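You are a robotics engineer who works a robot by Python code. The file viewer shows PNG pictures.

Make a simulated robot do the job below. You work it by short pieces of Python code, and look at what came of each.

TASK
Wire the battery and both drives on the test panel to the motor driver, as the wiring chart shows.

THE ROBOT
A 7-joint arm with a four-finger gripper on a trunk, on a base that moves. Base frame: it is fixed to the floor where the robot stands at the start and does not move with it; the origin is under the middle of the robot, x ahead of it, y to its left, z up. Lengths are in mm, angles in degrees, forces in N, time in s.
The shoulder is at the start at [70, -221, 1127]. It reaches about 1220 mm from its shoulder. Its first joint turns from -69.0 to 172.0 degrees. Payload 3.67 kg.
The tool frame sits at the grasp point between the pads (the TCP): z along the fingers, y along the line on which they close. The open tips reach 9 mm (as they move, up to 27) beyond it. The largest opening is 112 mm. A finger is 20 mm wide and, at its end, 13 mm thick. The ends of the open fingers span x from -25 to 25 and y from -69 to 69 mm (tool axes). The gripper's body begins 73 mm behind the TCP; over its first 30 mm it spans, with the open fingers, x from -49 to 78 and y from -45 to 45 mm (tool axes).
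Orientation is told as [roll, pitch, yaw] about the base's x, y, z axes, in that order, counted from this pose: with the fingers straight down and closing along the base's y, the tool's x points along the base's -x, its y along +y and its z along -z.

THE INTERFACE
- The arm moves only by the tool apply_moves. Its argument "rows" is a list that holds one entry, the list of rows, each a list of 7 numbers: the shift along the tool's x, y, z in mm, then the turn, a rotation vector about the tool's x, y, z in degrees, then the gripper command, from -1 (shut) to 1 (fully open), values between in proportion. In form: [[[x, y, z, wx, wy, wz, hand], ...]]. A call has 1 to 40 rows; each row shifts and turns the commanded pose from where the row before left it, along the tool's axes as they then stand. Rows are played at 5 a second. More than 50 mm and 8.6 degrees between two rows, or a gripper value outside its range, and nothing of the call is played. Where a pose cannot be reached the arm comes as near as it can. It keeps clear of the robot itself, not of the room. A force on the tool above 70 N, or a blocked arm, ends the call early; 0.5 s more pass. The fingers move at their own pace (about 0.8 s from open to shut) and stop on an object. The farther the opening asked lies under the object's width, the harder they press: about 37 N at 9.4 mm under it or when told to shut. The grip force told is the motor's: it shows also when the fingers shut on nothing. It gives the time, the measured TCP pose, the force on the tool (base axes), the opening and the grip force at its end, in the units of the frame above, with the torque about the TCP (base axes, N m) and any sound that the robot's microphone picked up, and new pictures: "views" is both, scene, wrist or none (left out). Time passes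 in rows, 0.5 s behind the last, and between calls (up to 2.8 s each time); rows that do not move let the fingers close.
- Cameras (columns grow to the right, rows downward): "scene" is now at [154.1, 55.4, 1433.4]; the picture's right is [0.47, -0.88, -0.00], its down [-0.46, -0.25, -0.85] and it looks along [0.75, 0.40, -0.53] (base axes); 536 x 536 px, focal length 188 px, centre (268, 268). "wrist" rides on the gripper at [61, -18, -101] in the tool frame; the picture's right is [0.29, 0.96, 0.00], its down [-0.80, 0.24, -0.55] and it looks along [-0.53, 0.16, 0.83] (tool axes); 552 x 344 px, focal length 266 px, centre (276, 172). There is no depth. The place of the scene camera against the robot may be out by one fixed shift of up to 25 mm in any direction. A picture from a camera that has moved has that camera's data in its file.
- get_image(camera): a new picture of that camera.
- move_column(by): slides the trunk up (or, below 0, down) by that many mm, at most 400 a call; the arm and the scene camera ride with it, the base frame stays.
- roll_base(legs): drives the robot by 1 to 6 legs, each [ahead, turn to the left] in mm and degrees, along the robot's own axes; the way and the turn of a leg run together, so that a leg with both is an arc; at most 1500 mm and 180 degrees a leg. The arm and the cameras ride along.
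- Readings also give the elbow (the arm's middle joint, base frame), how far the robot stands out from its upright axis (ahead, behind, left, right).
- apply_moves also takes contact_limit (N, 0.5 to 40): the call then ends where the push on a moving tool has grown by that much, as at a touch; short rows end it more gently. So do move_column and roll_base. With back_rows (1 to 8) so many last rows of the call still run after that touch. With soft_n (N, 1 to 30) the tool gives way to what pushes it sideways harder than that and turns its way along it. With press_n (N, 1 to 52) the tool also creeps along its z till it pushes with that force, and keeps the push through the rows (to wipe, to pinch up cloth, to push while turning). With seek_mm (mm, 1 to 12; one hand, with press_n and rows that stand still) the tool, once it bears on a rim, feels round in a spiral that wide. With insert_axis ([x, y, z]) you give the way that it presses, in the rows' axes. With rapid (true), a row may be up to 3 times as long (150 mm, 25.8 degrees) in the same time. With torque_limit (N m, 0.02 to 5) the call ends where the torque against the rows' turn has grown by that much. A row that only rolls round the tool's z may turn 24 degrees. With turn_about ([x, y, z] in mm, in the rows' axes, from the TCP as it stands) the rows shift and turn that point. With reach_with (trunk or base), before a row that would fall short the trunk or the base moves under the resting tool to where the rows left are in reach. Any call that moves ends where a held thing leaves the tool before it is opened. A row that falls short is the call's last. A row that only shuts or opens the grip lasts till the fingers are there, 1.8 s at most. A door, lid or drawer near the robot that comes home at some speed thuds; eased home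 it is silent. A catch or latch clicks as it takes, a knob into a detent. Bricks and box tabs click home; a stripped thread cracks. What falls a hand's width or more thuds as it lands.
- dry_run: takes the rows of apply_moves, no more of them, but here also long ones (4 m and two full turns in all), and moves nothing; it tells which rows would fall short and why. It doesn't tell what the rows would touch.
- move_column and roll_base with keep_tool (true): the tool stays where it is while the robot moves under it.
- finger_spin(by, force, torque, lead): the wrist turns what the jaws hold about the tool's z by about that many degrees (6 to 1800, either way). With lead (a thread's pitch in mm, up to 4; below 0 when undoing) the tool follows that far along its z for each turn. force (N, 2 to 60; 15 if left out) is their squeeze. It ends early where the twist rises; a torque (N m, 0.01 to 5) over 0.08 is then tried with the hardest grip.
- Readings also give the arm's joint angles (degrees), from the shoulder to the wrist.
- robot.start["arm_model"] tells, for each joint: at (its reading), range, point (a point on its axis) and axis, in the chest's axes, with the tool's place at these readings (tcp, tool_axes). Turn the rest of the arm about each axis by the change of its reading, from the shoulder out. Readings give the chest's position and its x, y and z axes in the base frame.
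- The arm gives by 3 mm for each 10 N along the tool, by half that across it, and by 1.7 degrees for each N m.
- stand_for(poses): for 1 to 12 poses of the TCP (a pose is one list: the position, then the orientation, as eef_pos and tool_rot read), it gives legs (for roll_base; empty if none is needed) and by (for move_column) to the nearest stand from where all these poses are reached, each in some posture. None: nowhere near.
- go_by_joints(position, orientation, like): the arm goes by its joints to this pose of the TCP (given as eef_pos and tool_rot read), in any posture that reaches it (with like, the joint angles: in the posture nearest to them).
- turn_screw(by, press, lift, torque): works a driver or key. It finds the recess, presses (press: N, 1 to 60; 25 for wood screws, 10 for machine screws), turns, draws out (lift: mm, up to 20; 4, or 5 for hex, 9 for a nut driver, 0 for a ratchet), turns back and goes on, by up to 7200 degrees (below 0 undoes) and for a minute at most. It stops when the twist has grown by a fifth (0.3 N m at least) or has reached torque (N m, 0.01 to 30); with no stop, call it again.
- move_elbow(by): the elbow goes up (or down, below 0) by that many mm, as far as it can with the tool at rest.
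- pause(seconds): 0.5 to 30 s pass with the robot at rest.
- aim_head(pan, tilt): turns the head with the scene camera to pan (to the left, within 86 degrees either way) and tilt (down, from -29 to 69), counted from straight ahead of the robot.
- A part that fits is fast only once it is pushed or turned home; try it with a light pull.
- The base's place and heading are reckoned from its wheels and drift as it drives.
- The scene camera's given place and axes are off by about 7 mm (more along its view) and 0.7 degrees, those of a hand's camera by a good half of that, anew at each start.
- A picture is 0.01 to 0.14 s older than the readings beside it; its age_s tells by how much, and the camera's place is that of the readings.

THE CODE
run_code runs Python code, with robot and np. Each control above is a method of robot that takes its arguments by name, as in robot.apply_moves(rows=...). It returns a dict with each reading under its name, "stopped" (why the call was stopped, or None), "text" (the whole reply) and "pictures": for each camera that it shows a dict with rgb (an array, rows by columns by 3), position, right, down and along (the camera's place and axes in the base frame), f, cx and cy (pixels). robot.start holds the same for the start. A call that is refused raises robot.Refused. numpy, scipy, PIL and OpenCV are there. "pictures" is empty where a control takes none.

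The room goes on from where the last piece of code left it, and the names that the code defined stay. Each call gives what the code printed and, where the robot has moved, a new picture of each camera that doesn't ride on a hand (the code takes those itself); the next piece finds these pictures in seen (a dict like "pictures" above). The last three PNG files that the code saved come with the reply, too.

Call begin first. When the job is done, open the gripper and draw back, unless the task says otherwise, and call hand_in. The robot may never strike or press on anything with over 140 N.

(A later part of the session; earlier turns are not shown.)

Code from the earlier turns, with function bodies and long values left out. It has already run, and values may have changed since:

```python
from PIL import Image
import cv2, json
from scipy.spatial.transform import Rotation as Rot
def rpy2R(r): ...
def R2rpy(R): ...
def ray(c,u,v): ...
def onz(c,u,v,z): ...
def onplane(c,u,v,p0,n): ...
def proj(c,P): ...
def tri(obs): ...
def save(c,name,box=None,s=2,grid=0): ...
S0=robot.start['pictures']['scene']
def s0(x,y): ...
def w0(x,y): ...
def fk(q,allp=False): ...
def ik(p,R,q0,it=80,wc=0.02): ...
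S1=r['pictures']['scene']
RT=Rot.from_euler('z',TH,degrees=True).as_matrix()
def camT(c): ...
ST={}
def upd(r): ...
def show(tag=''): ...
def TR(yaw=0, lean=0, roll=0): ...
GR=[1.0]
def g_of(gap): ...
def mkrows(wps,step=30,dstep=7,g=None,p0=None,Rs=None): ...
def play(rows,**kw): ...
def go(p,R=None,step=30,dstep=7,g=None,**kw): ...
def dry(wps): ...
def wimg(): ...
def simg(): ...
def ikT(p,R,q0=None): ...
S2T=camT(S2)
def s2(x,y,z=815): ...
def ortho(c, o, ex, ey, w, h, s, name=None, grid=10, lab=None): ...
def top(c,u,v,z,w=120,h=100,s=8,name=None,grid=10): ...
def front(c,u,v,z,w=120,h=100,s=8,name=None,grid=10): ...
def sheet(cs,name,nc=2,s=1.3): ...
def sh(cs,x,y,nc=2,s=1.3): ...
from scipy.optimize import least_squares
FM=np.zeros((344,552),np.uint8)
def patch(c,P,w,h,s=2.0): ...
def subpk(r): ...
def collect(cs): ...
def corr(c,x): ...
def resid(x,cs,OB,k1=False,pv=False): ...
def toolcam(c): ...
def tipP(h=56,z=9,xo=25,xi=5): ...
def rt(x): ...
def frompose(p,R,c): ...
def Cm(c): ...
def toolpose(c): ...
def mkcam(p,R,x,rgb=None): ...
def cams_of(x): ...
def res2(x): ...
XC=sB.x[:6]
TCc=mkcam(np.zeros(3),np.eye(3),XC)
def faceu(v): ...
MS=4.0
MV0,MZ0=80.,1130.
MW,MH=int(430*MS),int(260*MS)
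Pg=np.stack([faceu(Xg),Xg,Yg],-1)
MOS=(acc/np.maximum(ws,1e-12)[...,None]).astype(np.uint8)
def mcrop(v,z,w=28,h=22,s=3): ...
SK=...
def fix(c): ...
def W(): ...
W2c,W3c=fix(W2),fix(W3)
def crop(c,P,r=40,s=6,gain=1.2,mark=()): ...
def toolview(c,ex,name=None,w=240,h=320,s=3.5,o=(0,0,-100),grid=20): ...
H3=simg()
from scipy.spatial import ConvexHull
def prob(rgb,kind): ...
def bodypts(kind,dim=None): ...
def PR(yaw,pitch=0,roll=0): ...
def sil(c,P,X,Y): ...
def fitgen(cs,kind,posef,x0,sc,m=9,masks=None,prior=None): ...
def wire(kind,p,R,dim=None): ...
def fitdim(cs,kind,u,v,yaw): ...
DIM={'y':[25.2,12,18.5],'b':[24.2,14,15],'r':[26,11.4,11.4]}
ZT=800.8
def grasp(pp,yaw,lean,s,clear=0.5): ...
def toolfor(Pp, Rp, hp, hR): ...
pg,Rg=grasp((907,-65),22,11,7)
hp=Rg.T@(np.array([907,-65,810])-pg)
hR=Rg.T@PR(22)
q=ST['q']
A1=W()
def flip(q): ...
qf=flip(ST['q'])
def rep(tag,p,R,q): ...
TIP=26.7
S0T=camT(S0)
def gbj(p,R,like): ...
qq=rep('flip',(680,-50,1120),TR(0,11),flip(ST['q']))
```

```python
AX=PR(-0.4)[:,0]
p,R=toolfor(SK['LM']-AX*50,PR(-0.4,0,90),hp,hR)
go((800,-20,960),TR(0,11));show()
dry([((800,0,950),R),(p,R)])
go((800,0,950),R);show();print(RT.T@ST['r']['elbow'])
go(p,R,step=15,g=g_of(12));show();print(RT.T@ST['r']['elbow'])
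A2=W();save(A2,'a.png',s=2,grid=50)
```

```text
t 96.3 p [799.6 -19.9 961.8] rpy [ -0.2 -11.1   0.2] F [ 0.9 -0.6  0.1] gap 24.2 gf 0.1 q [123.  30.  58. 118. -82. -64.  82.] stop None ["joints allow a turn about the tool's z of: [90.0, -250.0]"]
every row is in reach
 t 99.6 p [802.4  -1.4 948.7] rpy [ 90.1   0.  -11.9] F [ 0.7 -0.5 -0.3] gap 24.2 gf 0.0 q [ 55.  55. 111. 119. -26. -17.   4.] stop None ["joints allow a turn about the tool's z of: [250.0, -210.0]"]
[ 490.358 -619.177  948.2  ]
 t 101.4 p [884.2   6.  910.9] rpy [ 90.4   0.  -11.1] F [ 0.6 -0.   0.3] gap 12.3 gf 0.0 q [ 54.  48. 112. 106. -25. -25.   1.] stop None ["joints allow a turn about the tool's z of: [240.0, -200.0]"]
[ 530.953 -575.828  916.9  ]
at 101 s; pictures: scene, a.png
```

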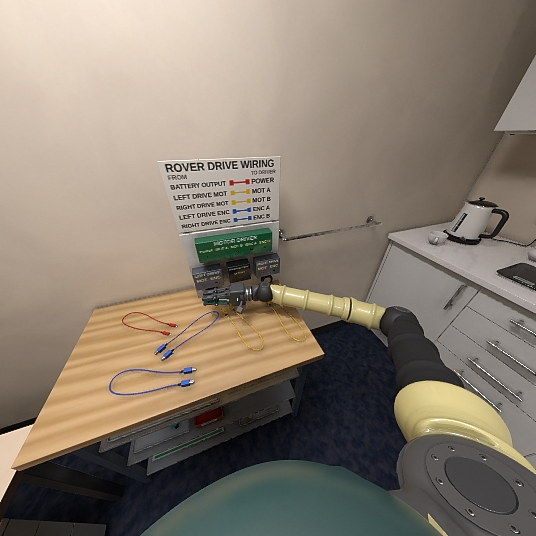

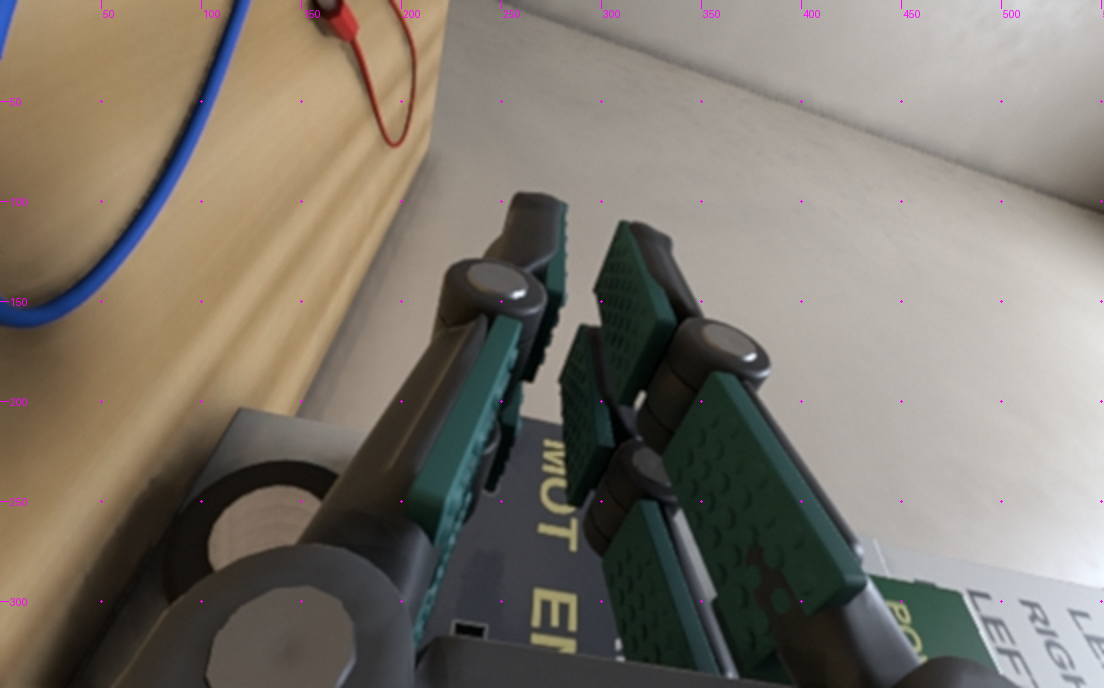

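```python
FM2=np.zeros((344,552),np.uint8)
cv2.fillPoly(FM2,[np.array([(250,92),(288,96),(286,160),(268,195),(262,235),(238,258),(224,316),(318,330),(300,285),(281,256),(276,188),(296,135),(308,106),(338,113),(388,175),(436,272),(460,326),(500,335),(500,344),(50,344),(90,295),(145,268),(212,160),(218,130)],np.int32)],1)
MOSG=cv2.cvtColor(MOS,cv2.COLOR_RGB2GRAY).astype(np.float32)
FACE=np.zeros(MOSG.shape,np.uint8)
for v0,v1,z0,z1 in[(56,-58,889,972),(-89,-183,889,972),(-213,-327,889,972),(17,-288,1023,1106)]:
    FACE[int((MZ0-z1)*MS):int((MZ0-z0)*MS),int((MV0-v0)*MS):int((MV0-v1)*MS)]=1
def loc(c,mask=None,name=None,verbose=True):
    # shift (3 mm values) of the camera that best fits the face's print; prior of 1.5 mm
    mask=FM2 if mask is None else mask
    bad=np.maximum(mask,(np.maximum(prob(c['rgb'],'b'),0)>0.6).astype(np.uint8));bad=cv2.dilate(bad,np.ones((5,5)))
    uv=proj(c,Pg).astype(np.float32);z=(Pg-c['position'])@c['along']
    ok=(uv[...,0]>1)&(uv[...,0]<550)&(uv[...,1]>1)&(uv[...,1]<342)&(cv2.remap(bad,uv[...,0],uv[...,1],cv2.INTER_NEAREST)==0)&(z>0)
    G=cv2.remap(cv2.cvtColor(c['rgb'],cv2.COLOR_RGB2GRAY).astype(np.float32),uv[...,0],uv[...,1],cv2.INTER_CUBIC)
    obs=[];h=28;m=18
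    for y in range(h+m,MH-h-m,14):
        for x in range(h+m,MW-h-m,14):
            if not(ok[y,x] and FACE[y,x]) or not(ok[y-h:y+h,x-h:x+h].all() and FACE[y-h:y+h,x-h:x+h].all()):continue
            t=G[y-h:y+h,x-h:x+h];gy,gx=np.gradient(cv2.GaussianBlur(t,(0,0),1.5));ev=np.linalg.eigvalsh([[(gx*gx).mean(),(gx*gy).mean()],[(gx*gy).mean(),(gy*gy).mean()]])
            if ev[0]<0.4 or ev[0]<ev[1]*0.15:continue
            pk=subpk(cv2.matchTemplate(MOSG[y-h-m:y+h+m,x-h-m:x+h+m],t,cv2.TM_CCOEFF_NORMED))
            if pk is None or pk[2]<0.85:continue
            v=MV0-x/MS;zz=MZ0-y/MS;v2=v-(pk[0]-m)/MS;z2=zz-(pk[1]-m)/MS
            obs.append((*proj(c,(faceu(v),v,zz)),faceu(v2),v2,z2,v2-v,z2-zz))
    if name:
        ys,xs=np.where(ok&(FACE>0));o=np.dstack([G*ok,MOSG,MOSG]);o=np.clip(o*1.5,0,255).astype(np.uint8);Image.fromarray(o[ys.min():ys.max(),xs.min():xs.max()]).save(name)
    if len(obs)<2: print('loc: too few',len(obs));return None
    obs=np.array(obs)
    def cam(x): return mkcam(c['tp']+x[:3],Rot.from_rotvec(x[3:],degrees=True).as_matrix()@c['tR'],XC,c['rgb'])
    s=least_squares(lambda x:np.r_[(proj(cam(x),obs[:,2:5])-obs[:,:2]).ravel()/(0.15*np.sqrt(len(obs)/4+1)),x/[1,1,1,.12,.12,.12]],np.zeros(6),loss='soft_l1',f_scale=1.5)
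    if verbose: print('loc n',len(obs),'face shift',np.median(obs[:,5:],0).round(2),'sd',obs[:,5:].std(0).round(2),'corr',s.x.round(2))
    return cam(s.x)
loc(A2,name='a.png')
for d,dv in((30,0),(30,-56),(30,-163),(30,-270)):
    p,R=toolfor(SK['LM']-AX*d+[0,dv,0],PR(-0.4,0,90),hp,hR);go(p,R,step=20);c=W();show();cc=loc(c)
    if cc: print('  true - commanded',(cc['tp']-p).round(2))
save(c,'b.png',s=2,grid=50)
```

```text
loc n 31 face shift [-0.66 -0.11] sd [0.03 0.03] corr [ 0.   -0.64 -0.11  0.    0.01 -0.01]
 t 102.4 p [905.6   5.2 908.3] rpy [ 89.8  -0.4 -11.7] F [-0.2 -0.   0.4] gap 12.3 gf 0.0 q [ 55.  47. 112. 103. -25. -26.   1.] stop None ["joints allow a turn about the tool's z of: [240.0, -200.0]"]
loc n 41 face shift [-1.32 -1.35] sd [0.05 0.37] corr [ 0.8  -0.99 -0.29 -0.03  0.01 -0.01]
  true - commanded [ 1.23 -1.19 -1.11]
 t 103.4 p [905.6 -49.9 909.2] rpy [ 89.6   0.3 -11.2] F [-0.3  0.1 -0.1] gap 12.3 gf 0.1 q [ 53.  51. 115. 102. -23. -31.   0.] stop None ["joints allow a turn about the tool's z of: [240.0, -190.0]"]
loc n 168 face shift [-1.7   0.93] sd [0.13 0.13] corr [-0.17 -1.65  0.77  0.04  0.01 -0.02]
  true - commanded [-0.04 -1.18  0.6 ]
 t 105.0 p [ 905.6 -157.4  908.4] rpy [ 90.3   0.2 -11.3] F [-0.5 -0.1  0.6] gap 12.3 gf 0.0 q [ 49.  58. 120. 100. -18. -41.  -4.] stop None ["joints allow a turn about the tool's z of: [240.0, -180.0]"]
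loc n 492 face shift [-1.01  1.6 ] sd [0.37 0.19] corr [-0.57 -1.53  0.69  0.03 -0.03  0.02]
  true - commanded [-0.02 -1.37 -0.43]
 t 106.6 p [ 905.5 -263.   909.5] rpy [ 90.2  -0.3 -11.4] F [-0.6  0.1  0.2] gap 12.3 gf 0.0 q [ 46.  64. 124.  95. -14. -51.  -7.] stop None ["joints allow a turn about the tool's z of: [200.0, -170.0]"]
loc n 688 face shift [-0.89  1.35] sd [0.51 0.23] corr [-0.29 -1.13  1.17  0.01  0.05  0.04]
  true - commanded [-0.1   0.03  1.73]
at 107 s; pictures: scene, a.png, b.png
```

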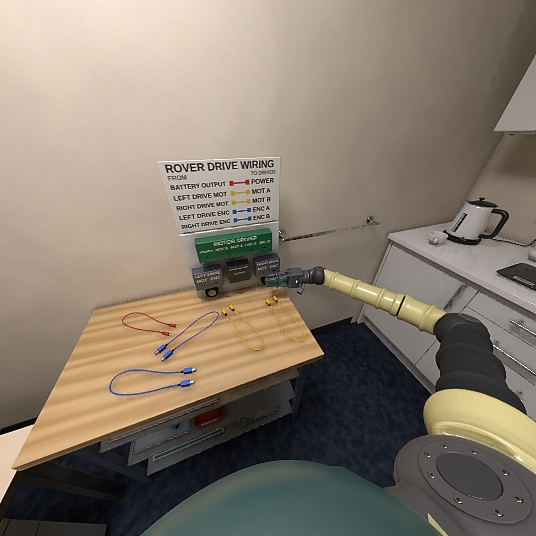

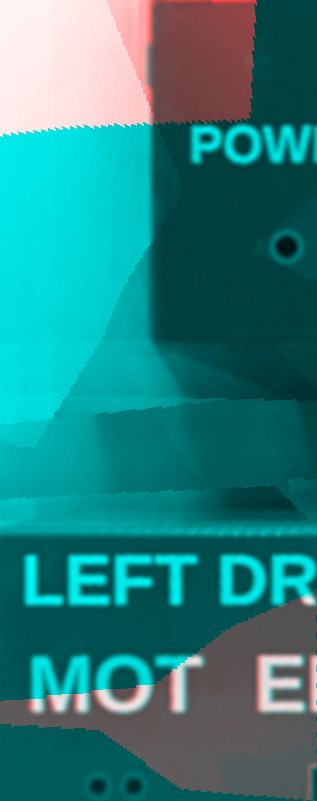

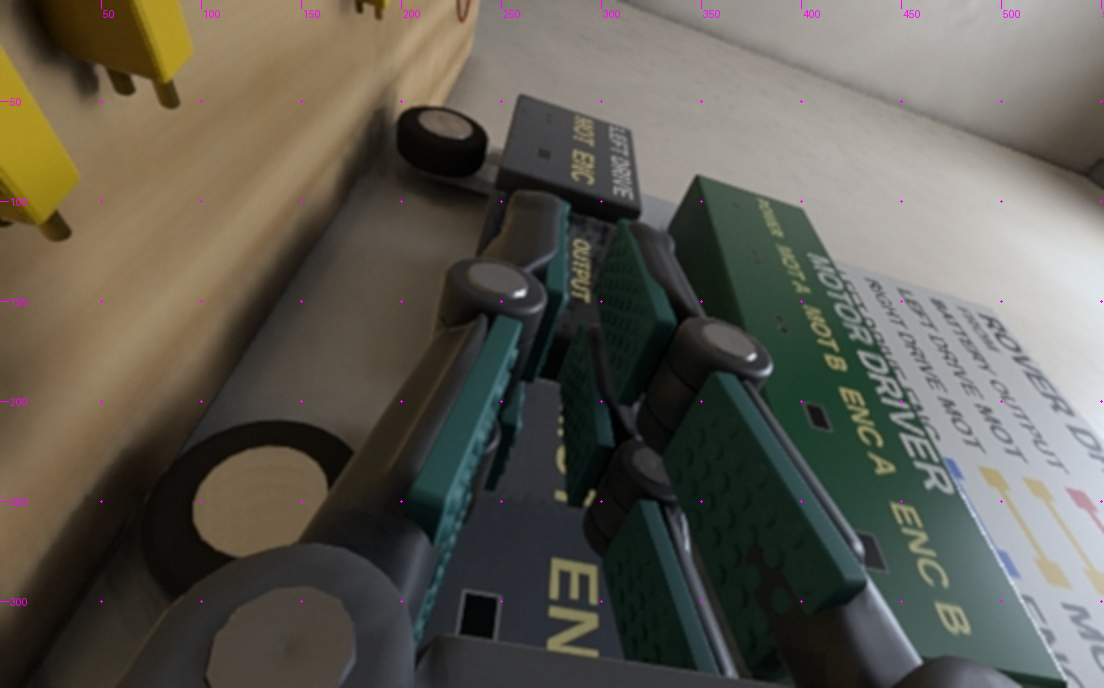

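```python
def rel(dp=(0,0,0),rv=(0,0,0),step=10,dstep=5,extra=0,g=None,**kw):
    if g is not None: GR[0]=g
    R1=Rot.from_rotvec(rv,degrees=True).as_matrix()@ST['R']
    rows=mkrows([(ST['p']+np.array(dp,float),R1)],step,dstep)+[[0,0,0,0,0,0,GR[0]]]*extra
    return play(rows,**kw)
def grip(gap,n=3):
    GR[0]=g_of(gap) if gap>0 else -1.
    return play([[0,0,0,0,0,0,GR[0]]]*n)
def fitlie(cs,kind,u,v,yaw,roll=0,masks=None,free_z=False):
    d=DIM[kind];z=ZT+(d[2] if roll==0 else d[1])/2;B=bodypts(kind)
    if free_z:
        x,e=fitgen(cs,kind,lambda x:B@PR(x[3],0,roll).T+x[:3],[u,v,z,yaw],[1,1,1,3],masks=masks)
    else:
        x,e=fitgen(cs,kind,lambda x:B@PR(x[2],0,roll).T+[x[0],x[1],z],[u,v,yaw],[1,1,3],masks=masks);x=np.array([x[0],x[1],z,x[2]])
    print('fit',kind,x.round(2),round(e,1));return x
go((820,-200,960),R,g=g_of(26));go((830,-90,930),TR(22,11));show()
pg,Rg=grasp((907.3,-65.2),22.3,11,7)
go(pg+[0,0,45],Rg,g=1);show();A3=W()
x=fitlie([A3],'y',907.3,-65.2,22.3)
sheet([crop(A3,x[:3],mark=wire('y',x[:3],PR(x[3])))],'a.png',nc=1,s=1.5)
```

```text
t 111.8 p [831.4 -89.3 931.8] rpy [  0.3 -11.2  22.2] F [ 0.4 -0.8 -0.6] gap 26.1 gf 0.1 q [ 92.  45.  90. 117. -97. -83.  51.] stop None ["joints allow a turn about the tool's z of: [120.0, -220.0]"]
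 t 113.0 p [870.8 -79.  877.5] rpy [ -0.1 -10.5  22.3] F [-0.  -0.3 -0.4] gap 111.7 gf 0.1 q [ 90.  42.  87. 110. -99. -80.  48.] stop None ["joints allow a turn about the tool's z of: [120.0, -220.0]"]
fit y [909.43 -64.05 810.05  24.33] 9.6
at 113 s; pictures: scene, a.png
```

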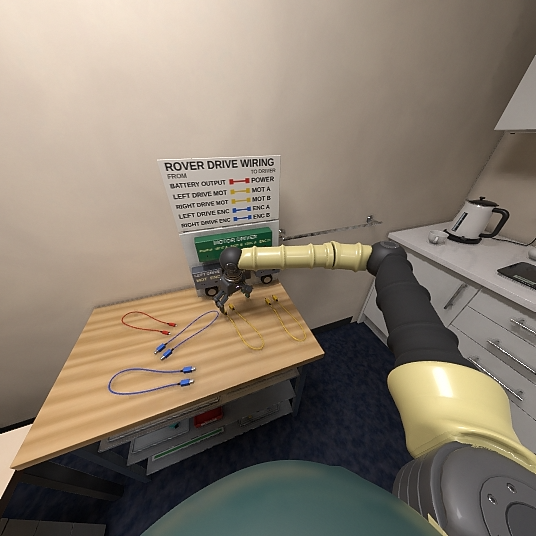

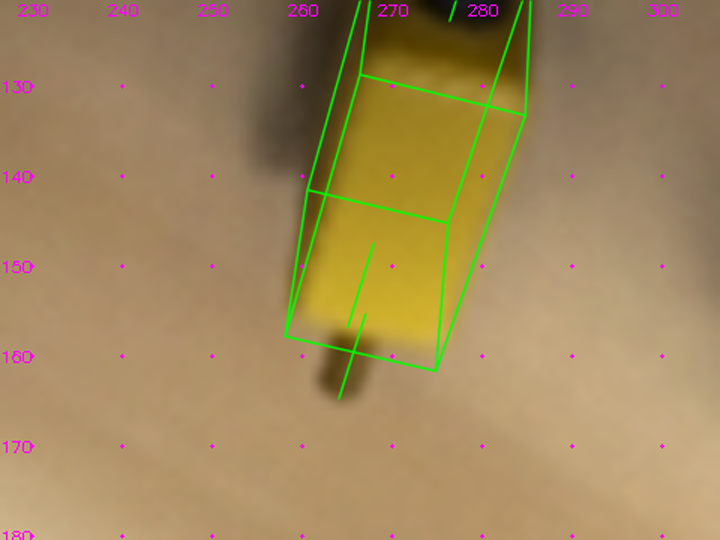

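```python
def reliefmask(c,kind,p,R):
    L=DIM[kind][0];a=np.radians(np.arange(0,360,30))
    P=np.array([(x,r*np.cos(t),r*np.sin(t)) for x,r in((-L+1,4.6),(-L-9,3.6),(-L-22,3.2)) for t in a])@R.T+p
    m=np.zeros(c['rgb'].shape[:2],np.uint8);uv=proj(c,P);cv2.fillConvexPoly(m,np.round(uv[ConvexHull(uv).vertices]).astype(np.int32),1);return m
def fitlie(cs,kind,u,v,yaw,roll=0,masks=None,free_z=False,name='a.png',r=45):
    d=DIM[kind];z=ZT+(d[2] if roll==0 else d[1])/2;B=bodypts(kind);x=np.array([u,v,z,yaw],float)
    for it in range(2):
        ms=[(reliefmask(c,kind,x[:3],PR(x[3])) if it else np.zeros(c['rgb'].shape[:2],np.uint8))|(0 if masks is None else masks[i]) for i,c in enumerate(cs)]
        if free_z: x,e=fitgen(cs,kind,lambda x:B@PR(x[3],0,roll).T+x[:3],x,[1,1,1,3],masks=ms)
        else:
            y,e=fitgen(cs,kind,lambda x:B@PR(x[2],0,roll).T+[x[0],x[1],z],x[[0,1,3]],[1,1,3],masks=ms);x=np.array([y[0],y[1],z,y[2]])
    print('fit',kind,x.round(2),round(e,1))
    if name: sheet([crop(c,x[:3]-PR(x[3])[:,0]*10,r=r,mark=wire(kind,x[:3],PR(x[3],0,roll))) for c in cs],name,nc=len(cs),s=1)
    return x
x=fitlie([A3],'y',907.3,-65.2,22.3)
x2=fitlie([W2c,W3c],'y',907.3,-65.2,22.3,name=None)
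grip(26,4)
pg,Rg=grasp(x[:2],x[3],11,7)
go(pg+[0,0,8],Rg,step=10);show();A4=W()
sheet([crop(A4,x[:3]-PR(x[3])[:,0]*10,r=60,mark=wire('y',x[:3],PR(x[3])))],'b.png',nc=1,s=1)
```

```text
fit y [908.31 -64.54 810.05  24.66] 4.8
fit y [907.86 -65.73 810.05  21.62] 6.2
 t 116.4 p [874.9 -81.  841.1] rpy [  0.  -10.9  24.8] F [-0.1 -0.7 -0.3] gap 25.8 gf 0.1 q [  88.   42.   85.  110. -102.  -77.   46.] stop None ["joints allow a turn about the tool's z of: [130.0, -220.0]"]
at 116 s; pictures: scene, a.png, b.png
```

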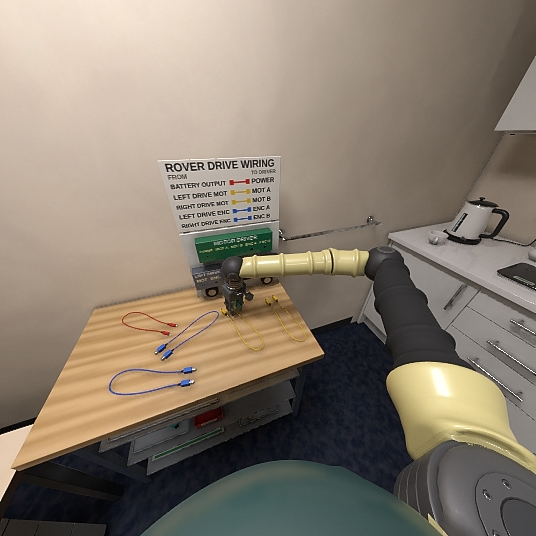

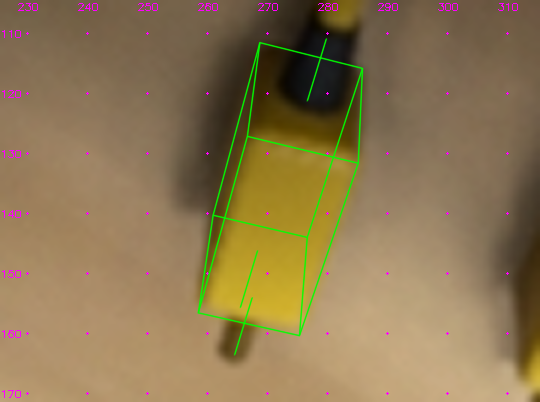

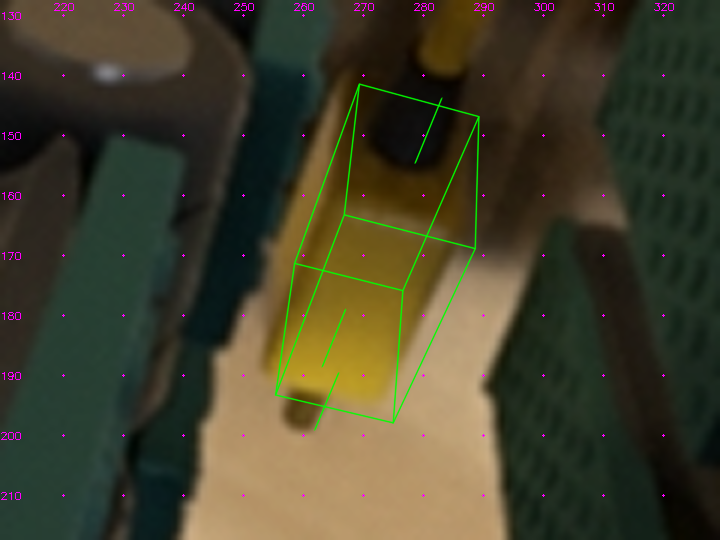

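```python
x=fitlie([A4],'y',*x[:2],x[3],name=None)
pg,Rg=grasp(x[:2],23.0,11,7);d=pg-A4['tp'];print(d)
rel((d[0],d[1],0),(0,0,23.0-R2rpy(A4['tR'])[2]))
rel((0,0,d[2]-3),step=1,contact_limit=3);show('touch')
A5=W();print('lowest corner z',(A5['tp']+A5['tR']@[25,0,TIP])[2])
```

```text
fit y [907.47 -66.75 810.05  23.95] 9.9
[-0.745 -0.647 -8.264]
STOPPED stopped in row 12: the force on the tool changed by as much as was asked; the commanded pose now lies on the row's line, as far along as the tool got
touch t 120.0 p [874.8 -80.8 831.7] rpy [  0.1 -10.8  23. ] F [-1.   0.4  0.8] gap 25.8 gf 0.0 q [  88.   42.   84.  110. -102.  -76.   48.] stop stopped in row 12: the force on the tool changed by as much as was asked; the commanded pose now lies on the row's line, as far along as the tool got ["joints allow a turn about the tool's z of: [130.0, -220.0]", "stopped in row 12: the force on the tool changed by as much as was asked; the commanded pose now lies on the row's line, as far along as the tool got"]
lowest corner z 800.638731585584
at 120 s; pictures: scene
```

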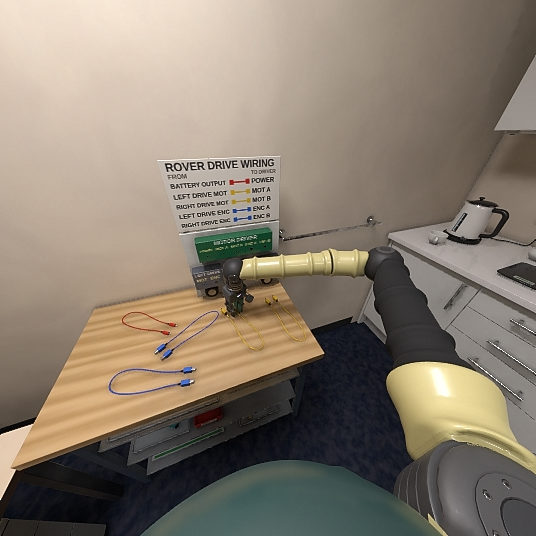

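```python
def show(tag=''):
    r=ST['r'];extra=[l for l in r['text'].split('\n') if not l.startswith(('time','eef_pos','tool_rot','wrist_force','ft_torque','finger_gap','gripper_force','joint angles','elbow','trunk travel','robot x','stands out','chest','head pan','joints allow','stopped in row'))]
    print(tag,'t',r['time'],'p',ST['p'].round(1),'rpy',R2rpy(ST['R']).round(1),'F',ST['F'].round(1),'gap',ST['gap'],'gf',ST['gf'],'q',ST['q'].round(0),(r['stopped'] or '')[:70],extra)
def play(rows,**kw):
    for i in range(0,len(rows),40):
        r=upd(robot.apply_moves(rows=[rows[i:i+40]],**kw))
        if r['stopped']: break
    return r
def close(w):
    rows=[[0,0,0,0,0,0,g_of(a)] for a in (w+7,w+3,w-1,w-5)]+[[0,0,0,0,0,0,-1.]]*2;GR[0]=-1.;return play(rows)
rel((0,0,0.5));close(12);show('closed');A6=W()
rel((0,0,25),step=6);show('lift');A7=W()
hp0=A5['tR'].T@(np.array([x[0],x[1],810])-A5['tp']);print(hp0)
sheet([crop(c,c['tp']+c['tR']@(hp0+[12,0,0]),r=60,gain=1.5) for c in(A5,A6,A7)],'a.png',nc=3,s=.8)
```

```text
closed t 122.6 p [873.1 -80.2 831.1] rpy [  0.3 -10.9  22.8] F [ 1.2 -0.2  0.2] gap 13.5 gf 36.8 q [  88.   42.   84.  110. -102.  -76.   48.]  ['mean force: [-0.02, 0.19, 0.13]']
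lift t 124.0 p [874.3 -79.7 856.7] rpy [  0.2 -10.9  22.8] F [-0.4  1.1 -0.3] gap 13.5 gf 36.8 q [  90.   42.   85.  110. -100.  -77.   48.]  []
[-31.198   0.314  27.863]
at 124 s; pictures: scene, a.png
```

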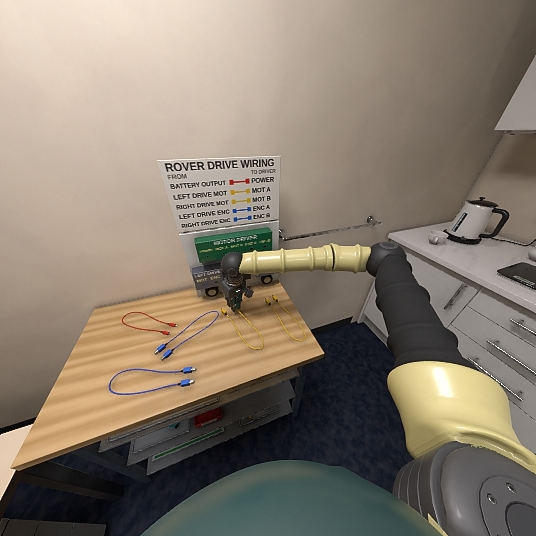

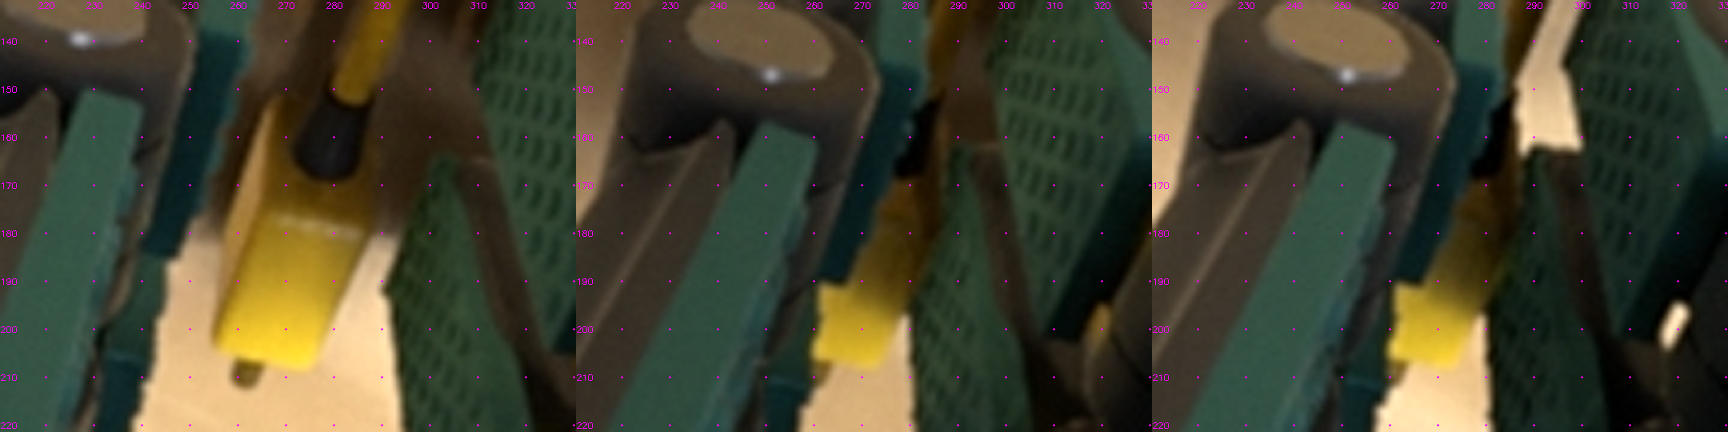

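```python
HR=lambda lean:TR(0,lean).T
hp=hp0.copy();hp[1]=0;hR=HR(11)
def incam(c): return dict(TCc,rgb=c['rgb'])
def handview(c,kind,name=None,r=45,s=6,gain=1.5,hRr=None,extra=[]):
    im=crop(incam(c),hp+hR@[-6,0,0],r=r,s=s,gain=gain,mark=wire(kind,hp,hR if hRr is None else hRr)+extra)
    if name: Image.fromarray(im).save(name)
    return im
def goplug(wps,step=20,dstep=6,**kw):
    return play(mkrows([toolfor(np.array(P,float),Rp,hp,hR) for P,Rp in wps],step,dstep),**kw)
a=handview(A7,'y')
S=SK['LM']
goplug([((900,-50,900),PR(0)),((905,0,915),PR(-0.4,0,45)),(S-AX*55,PR(-0.4,0,90))]);show();print(RT.T@ST['r']['elbow'])
goplug([(S-AX*20,PR(-0.4,0,90))],step=10);show()
A8=W();cc=loc(A8)
sheet([a,handview(A8,'y')],'a.png',s=1);save(A8,'b.png',s=2,grid=50)
upd(robot.aim_head(pan=0,tilt=35));
```

```text
t 128.6 p [881.4   6.  909.8] rpy [ 90.1  -0.1 -11.2] F [0.3 0.8 0.2] gap 13.5 gf 36.5 q [ 42.  44. 129. 106. -48. -31.  19.]  []
[ 503.111 -550.774  846.7  ]
 t 129.9 p [915.5   4.7 909.4] rpy [ 90.1  -0.1 -11.8] F [ 0.8  0.2 -0.5] gap 13.5 gf 36.6 q [ 45.  42. 126. 101. -44. -32.  16.]  []
loc n 53 face shift [-0.02 -0.37] sd [0.06 0.16] corr [ 0.34  0.06  0.08 -0.03 -0.    0.  ]
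at 132 s; pictures: scene, a.png, b.png
```

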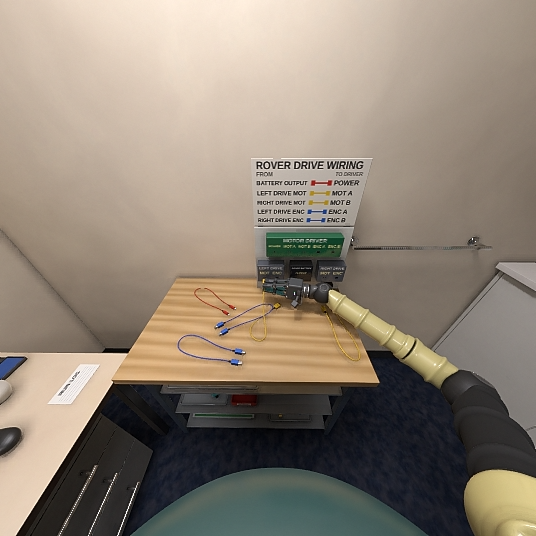

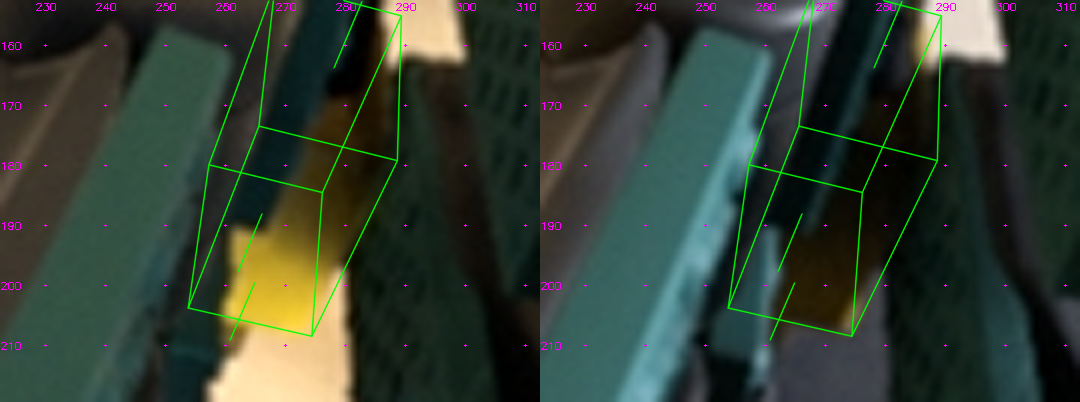

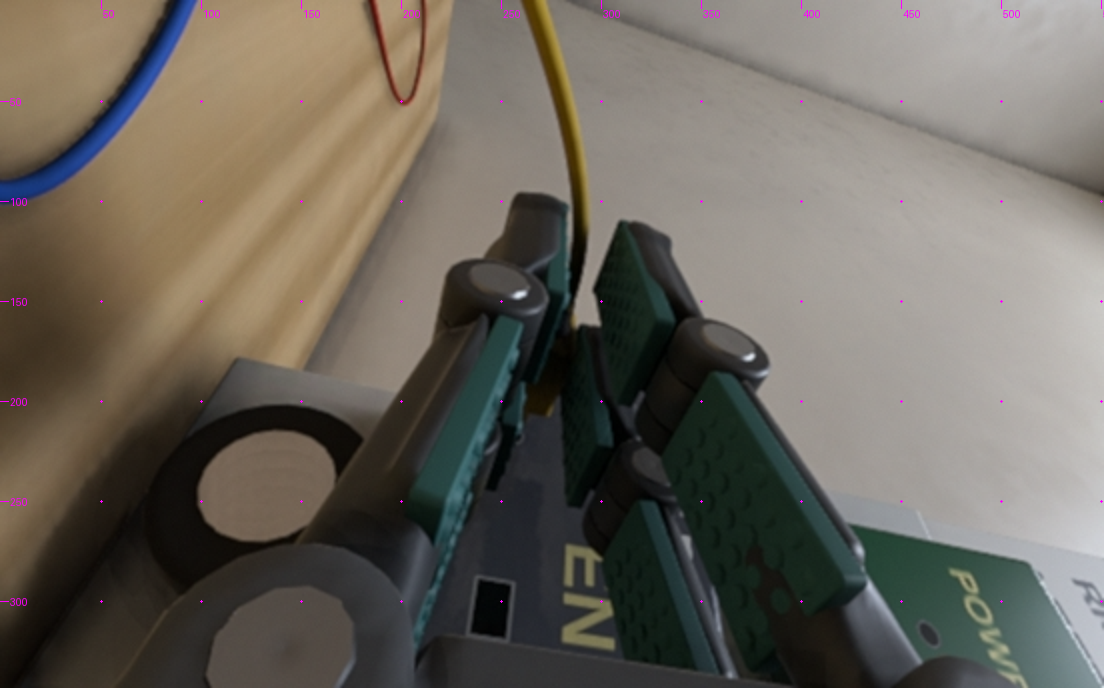

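```python
upd(robot.move_elbow(by=130));show();print(RT.T@ST['r']['elbow'])
def state(S,roll,c=None,name=None,verbose=True):
    c=W() if c is None else c;cc=loc(c,verbose=verbose) or c
    P=cc['tp']+cc['tR']@hp;Rp=cc['tR']@hR;Rt=PR(-0.4,0,roll)
    e=PR(-0.4).T@(P-S);rv=Rot.from_matrix(Rt@Rp.T).as_rotvec(degrees=True)
    print('plug front rel socket',e.round(2),'turn needed',rv.round(2))
    return e,rv,cc
def align(S,roll,d,n=3,tol=0.35):
    for i in range(n+1):
        e,rv,cc=state(S,roll)
        if i==n or (np.hypot(e[1],e[2])<tol and abs(e[0]+d)<1.5 and np.linalg.norm(rv)<0.6):break
        if np.linalg.norm(rv)<0.3: rv=rv*0
        Rr=Rot.from_rotvec(rv,degrees=True).as_matrix();h=cc['tR']@hp
        rel(PR(-0.4)@(np.array([-d,0,0])-e)+h-Rr@h,rv,step=5,extra=1)
    return e,cc
e,cc=align(S,90,13)
handview(cc,'y','a.png',r=60)
```

```text
t 133.5 p [915.6   4.3 909.9] rpy [ 90.1   0.  -11.7] F [ 0.3  0.1 -1.2] gap 13.5 gf 36.4 q [ 67.  48.  97. 102.  -1. -25. -18.]  []
[ 567.    -574.969  982.6  ]
loc n 53 face shift [-0.99 -0.83] sd [0.04 0.12] corr [ 0.23 -0.88 -0.53 -0.01 -0.   -0.02]
plug front rel socket [-20.63  -2.5    0.04] turn needed [-0.03  0.07  0.35]
loc n 48 face shift [-1.49 -0.42] sd [0.08 0.2 ] corr [ 0.63 -1.34  0.33 -0.04 -0.03  0.01]
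plug front rel socket [-12.23   0.93  -0.19] turn needed [-0.03  0.18 -0.2 ]
loc n 53 face shift [-2.28  0.46] sd [0.07 0.26] corr [ 0.58 -2.04  1.25 -0.03 -0.01 -0.02]
plug front rel socket [-13.29  -0.43   0.55] turn needed [-0.    0.18 -0.21]
loc n 51 face shift [-2.35  0.53] sd [0.08 0.25] corr [ 0.57 -2.11  1.3  -0.03 -0.01 -0.01]
plug front rel socket [-13.14  -0.03   0.4 ] turn needed [-0.    0.18 -0.2 ]
at 136 s; pictures: scene, a.png
```

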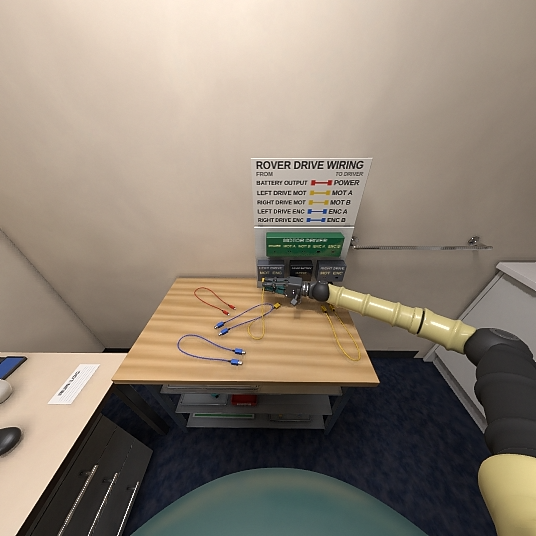

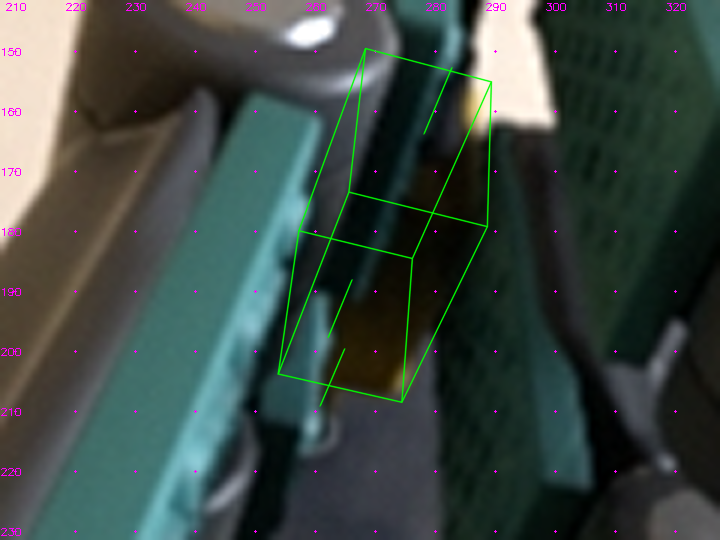

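```python
rel(AX*13+[0,0,-0.3],step=0.7,contact_limit=6);show('push');e,rv,cc=state(S,90)
handview(cc,'y','a.png',r=60)
```

```text
push t 139.0 p [930.4   7.1 909.7] rpy [ 90.1  -0.2 -10.8] F [1.1 0.9 0.3] gap 13.5 gf 36.5 q [ 68.  47.  96.  99.  -1. -27. -18.] stopped in row 14: the force on the tool changed by as much as was ask []
loc n 50 face shift [-0.98  1.01] sd [0.11 0.12] corr [-0.37 -1.2   0.3   0.02 -0.03 -0.  ]
plug front rel socket [-6.68  0.04  0.67] turn needed [-0.12  0.26 -0.61]
at 139 s; pictures: scene, a.png
```

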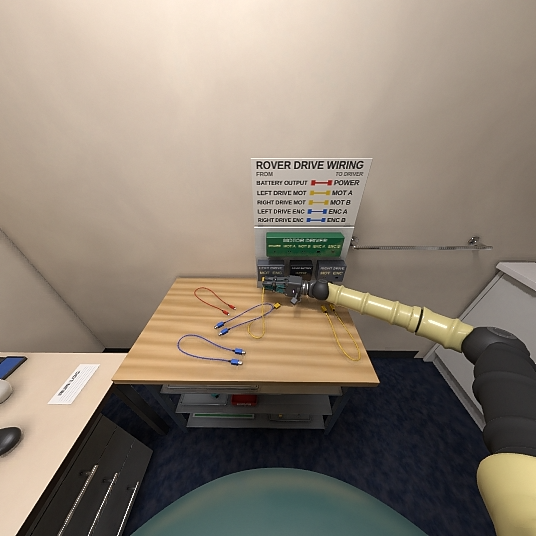

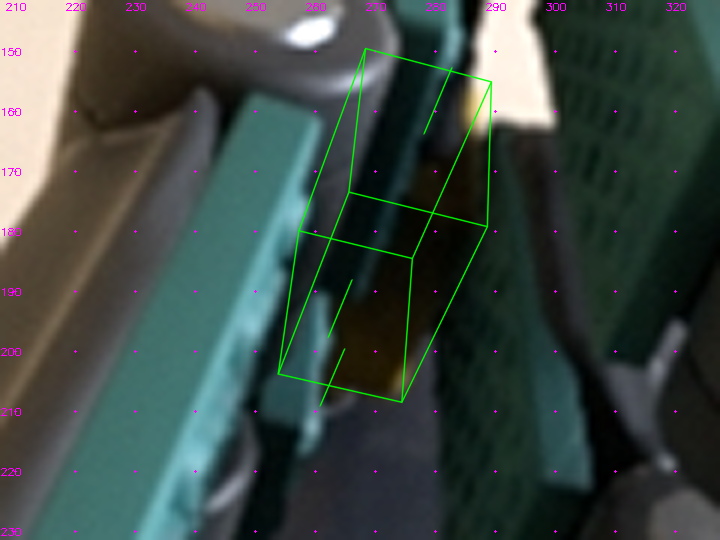

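```python
def meanF():
    t=[l for l in ST['r']['text'].split('\n') if 'mean force' in l]
    return RT.T@np.array(eval(t[0].split(':',1)[1])) if t else ST['F']
def snd(): return [l for l in ST['r']['text'].split('\n') if 'sound' in l.lower() or 'click' in l.lower() or 'heard' in l.lower()]
def stepin(S,roll,n,d=1.0,Fmax=30,lat=8):
    for i in range(n):
        rel(AX*d,extra=2);F=meanF();cc=W();cc=loc(cc,verbose=False) or cc;e=PR(-0.4).T@(cc['tp']+cc['tR']@hp-S)
        print(i,'e',e.round(2),'F',F.round(1),'M',ST['M'].round(2),ST['gap'],snd(),ST['r']['stopped'])
        if -F[0]>Fmax or np.hypot(F[1],F[2])>lat or ST['r']['stopped']:break
    return cc
cc=stepin(S,90,6,Fmax=20)
handview(cc,'y','a.png',r=60)
```

```text
0 e [-6.32  0.3   0.74] F [-3.9 -0.4  1.4] M [ 0.03 -0.09  0.08] 13.5 [] None
1 e [-6.55  0.03  0.56] F [-6.1 -0.   1.2] M [ 0.05 -0.02  0.12] 13.5 [] None
2 e [-5.85  0.01  0.84] F [-7.5  0.1  0.4] M [ 0.05 -0.03  0.15] 13.5 [] None
3 e [-5.46  0.05  0.81] F [-10.1  -0.4   0.4] M [-0.   -0.06  0.19] 13.5 [] None
4 e [-5.17  0.06  0.69] F [-11.1  -1.3   0. ] M [0.   0.01 0.2 ] 13.5 [] None
5 e [-5.09 -0.02  0.4 ] F [-11.3  -1.9  -0.4] M [0.02 0.   0.24] 13.5 [] None
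at 143 s; pictures: scene, a.png
```

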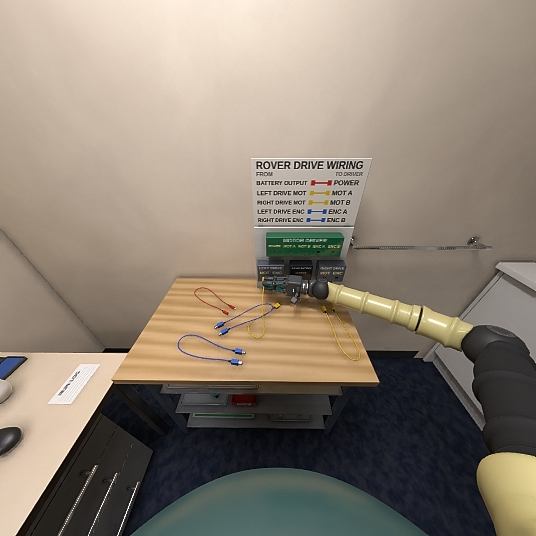

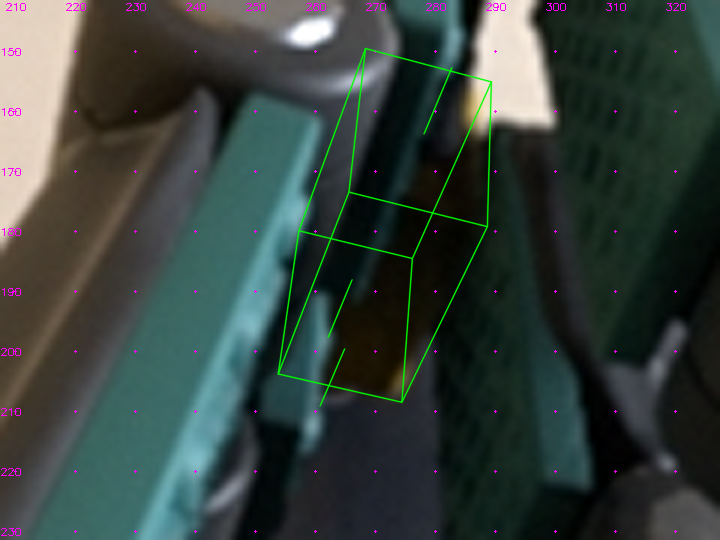

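```python
cc=stepin(S,90,10,Fmax=24)
handview(cc,'y','a.png',r=60)
```

```text
0 e [-2.95  0.29  0.91] F [-9.5 -2.2 -0.2] M [-0.01  0.01  0.15] 13.5 [] None
1 e [-2.4   0.13  0.59] F [-9.3 -0.7  0.1] M [-0.01  0.    0.14] 13.5 ['heard: snap'] None
2 e [-0.88  0.18  0.69] F [-9.4 -0.4  0.2] M [ 0.01 -0.02  0.15] 13.5 [] None
3 e [-0.95  0.24  0.72] F [-12.5  -0.8  -0.3] M [0.   0.05 0.21] 13.5 [] None
4 e [-0.91  0.25  0.75] F [-15.6  -1.7  -0.5] M [0.01 0.03 0.26] 13.5 [] None
5 e [-0.9   0.3   0.88] F [-18.3  -1.1   1.3] M [ 0.01 -0.03  0.21] 13.5 [] None
6 e [-0.9   0.22  0.97] F [-21.5  -1.6  -0.7] M [-0.    0.02  0.22] 13.5 [] None
7 e [-0.91  0.23  0.92] F [-24.7  -2.5   1.2] M [-0.    0.02  0.27] 13.5 [] None
at 149 s; pictures: scene, a.png
```

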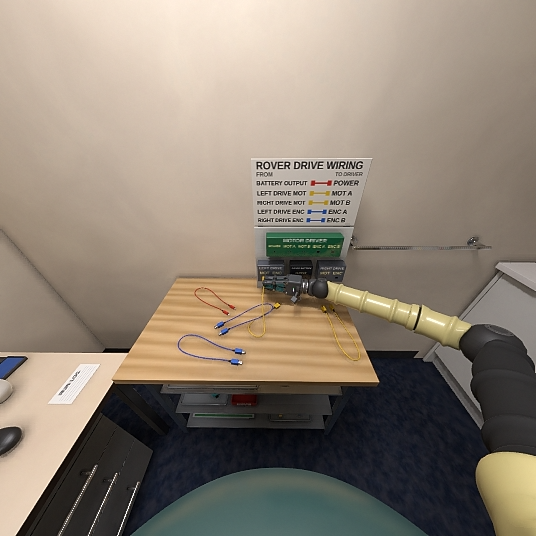

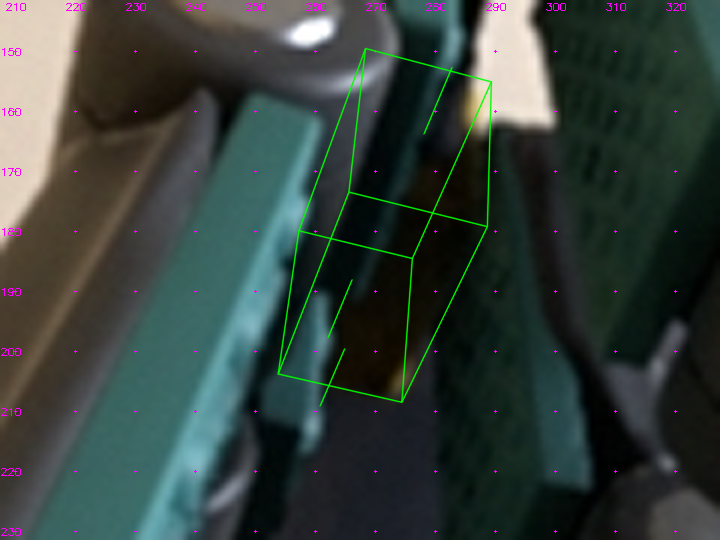

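```python
def unload(target=0.,n=4):
    for i in range(n):
        F=meanF()
        if abs(F[0]-target)<0.8:break
        rel(AX*(F[0]-target)/3.2,step=3,extra=3)
    return meanF()
def depth(S):
    cc=W();cc=loc(cc,verbose=False) or cc;return PR(-0.4).T@(cc['tp']+cc['tR']@hp-S)
print(unload(0),depth(S));print(unload(3.5),depth(S),snd());print(unload(-3),depth(S));print(unload(0),depth(S))
grip(27,4);show()
A9=W()
rel(ST['R']@[0,0,-40],step=8);show()
rel((-30,0,0),g=1,extra=3);A10=W()
sheet([crop(A9,S,r=60,gain=2),crop(loc(A10,FM) or A10,S,r=60,gain=2,mark=wire('y',S,PR(-0.4,0,90)))],'a.png',s=1)
```

```text
[-0.041  0.567  2.66 ] [-0.727  0.125  0.76 ]
[2.786 1.236 3.33 ] [-0.834  0.251  0.773] []
[-2.983  0.385  2.6  ] [-0.876  0.224  0.901]
[-0.739  1.614  0.92 ] [-0.9    0.196  0.635]
 t 157.5 p [934.6   6.6 909.9] rpy [ 89.8  -0.2 -11.1] F [-0.2  0.1  0.6] gap 26.7 gf 0.1 q [ 68.  47.  96.  98.  -1. -27. -17.]  ['mean force: [-0.29, 0.15, 0.26]']
 t 159.0 p [926.5 -31.9 908.6] rpy [ 89.7  -0.2 -11.1] F [ 0.2 -0.3  0.3] gap 26.7 gf 0.0 q [ 68.  50.  96.  99.  -0. -30. -18.]  []
loc n 385 face shift [-1.74 -0.26] sd [0.08 0.07] corr [-0.15 -1.85 -0.33 -0.   -0.01 -0.  ]
at 160 s; pictures: scene, a.png
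```

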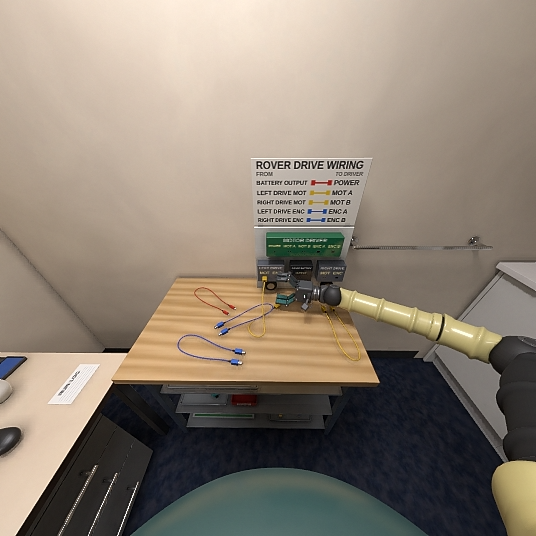

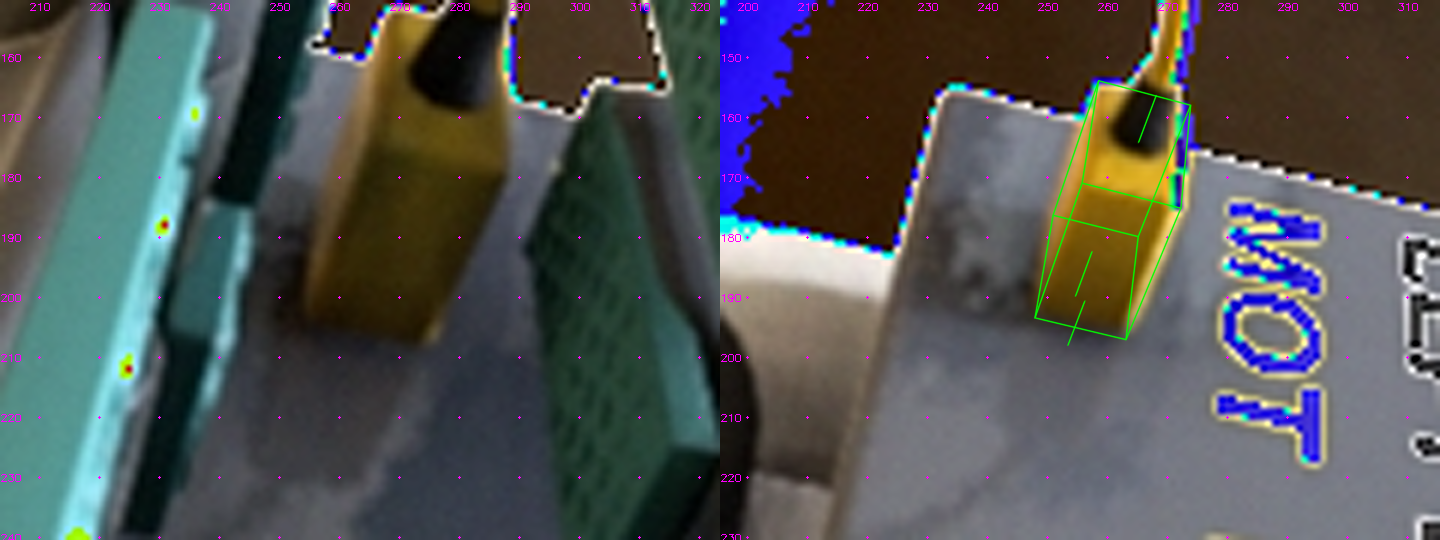

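```python
def overview(name='a.png',pts=((760,80,1030),(760,-150,1030)),box=None):
    cs=[]
    for p in pts: go(p,TR(0,0),g=1);cs.append(W())
    ims=[];ms=[]
    for c in cs:
        ims.append(top(c,790,20,806,w=820,h=470,s=1.8,grid=0).astype(float))
        d=dict(c,rgb=np.repeat((cv2.dilate(FM,np.ones((9,9)))==0)[...,None],3,2).astype(np.uint8)*255);m=top(d,790,20,806,w=820,h=470,s=1.8,grid=0)[...,0]>250
        ms.append(cv2.distanceTransform(m.astype(np.uint8),cv2.DIST_L2,3))
    k=np.argmax(ms,0);im=np.take_along_axis(np.array(ims),k[None,...,None],0)[0].astype(np.uint8).copy()
    for v in range(-350,430,50):
        x=int((430-v)*1.8);cv2.putText(im,str(v),(x-12,12),0,.42,(255,0,255))
        for u in range(600,1025,50): cv2.circle(im,(x,int((1025-u)*1.8)),2,(255,0,255),-1)
    for u in range(600,1025,50): cv2.putText(im,str(u),(0,int((1025-u)*1.8)+4),0,.42,(255,0,255))
    Image.fromarray(im).save(name);return cs
go((830,-90,1010),ST['R']);go((780,-100,1060),TR(0,0));show()
OV=overview(pts=((780,-150,1080),(780,100,1080)))
```

```text
t 165.7 p [ 780.8  -97.6 1058.6] rpy [0.1 0.1 0. ] F [ 0.4 -0.1  0.5] gap 111.2 gf 0.1 q [138.  34.  50. 115. -57. -68.  62.]  []
at 169 s; pictures: scene, a.png
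```

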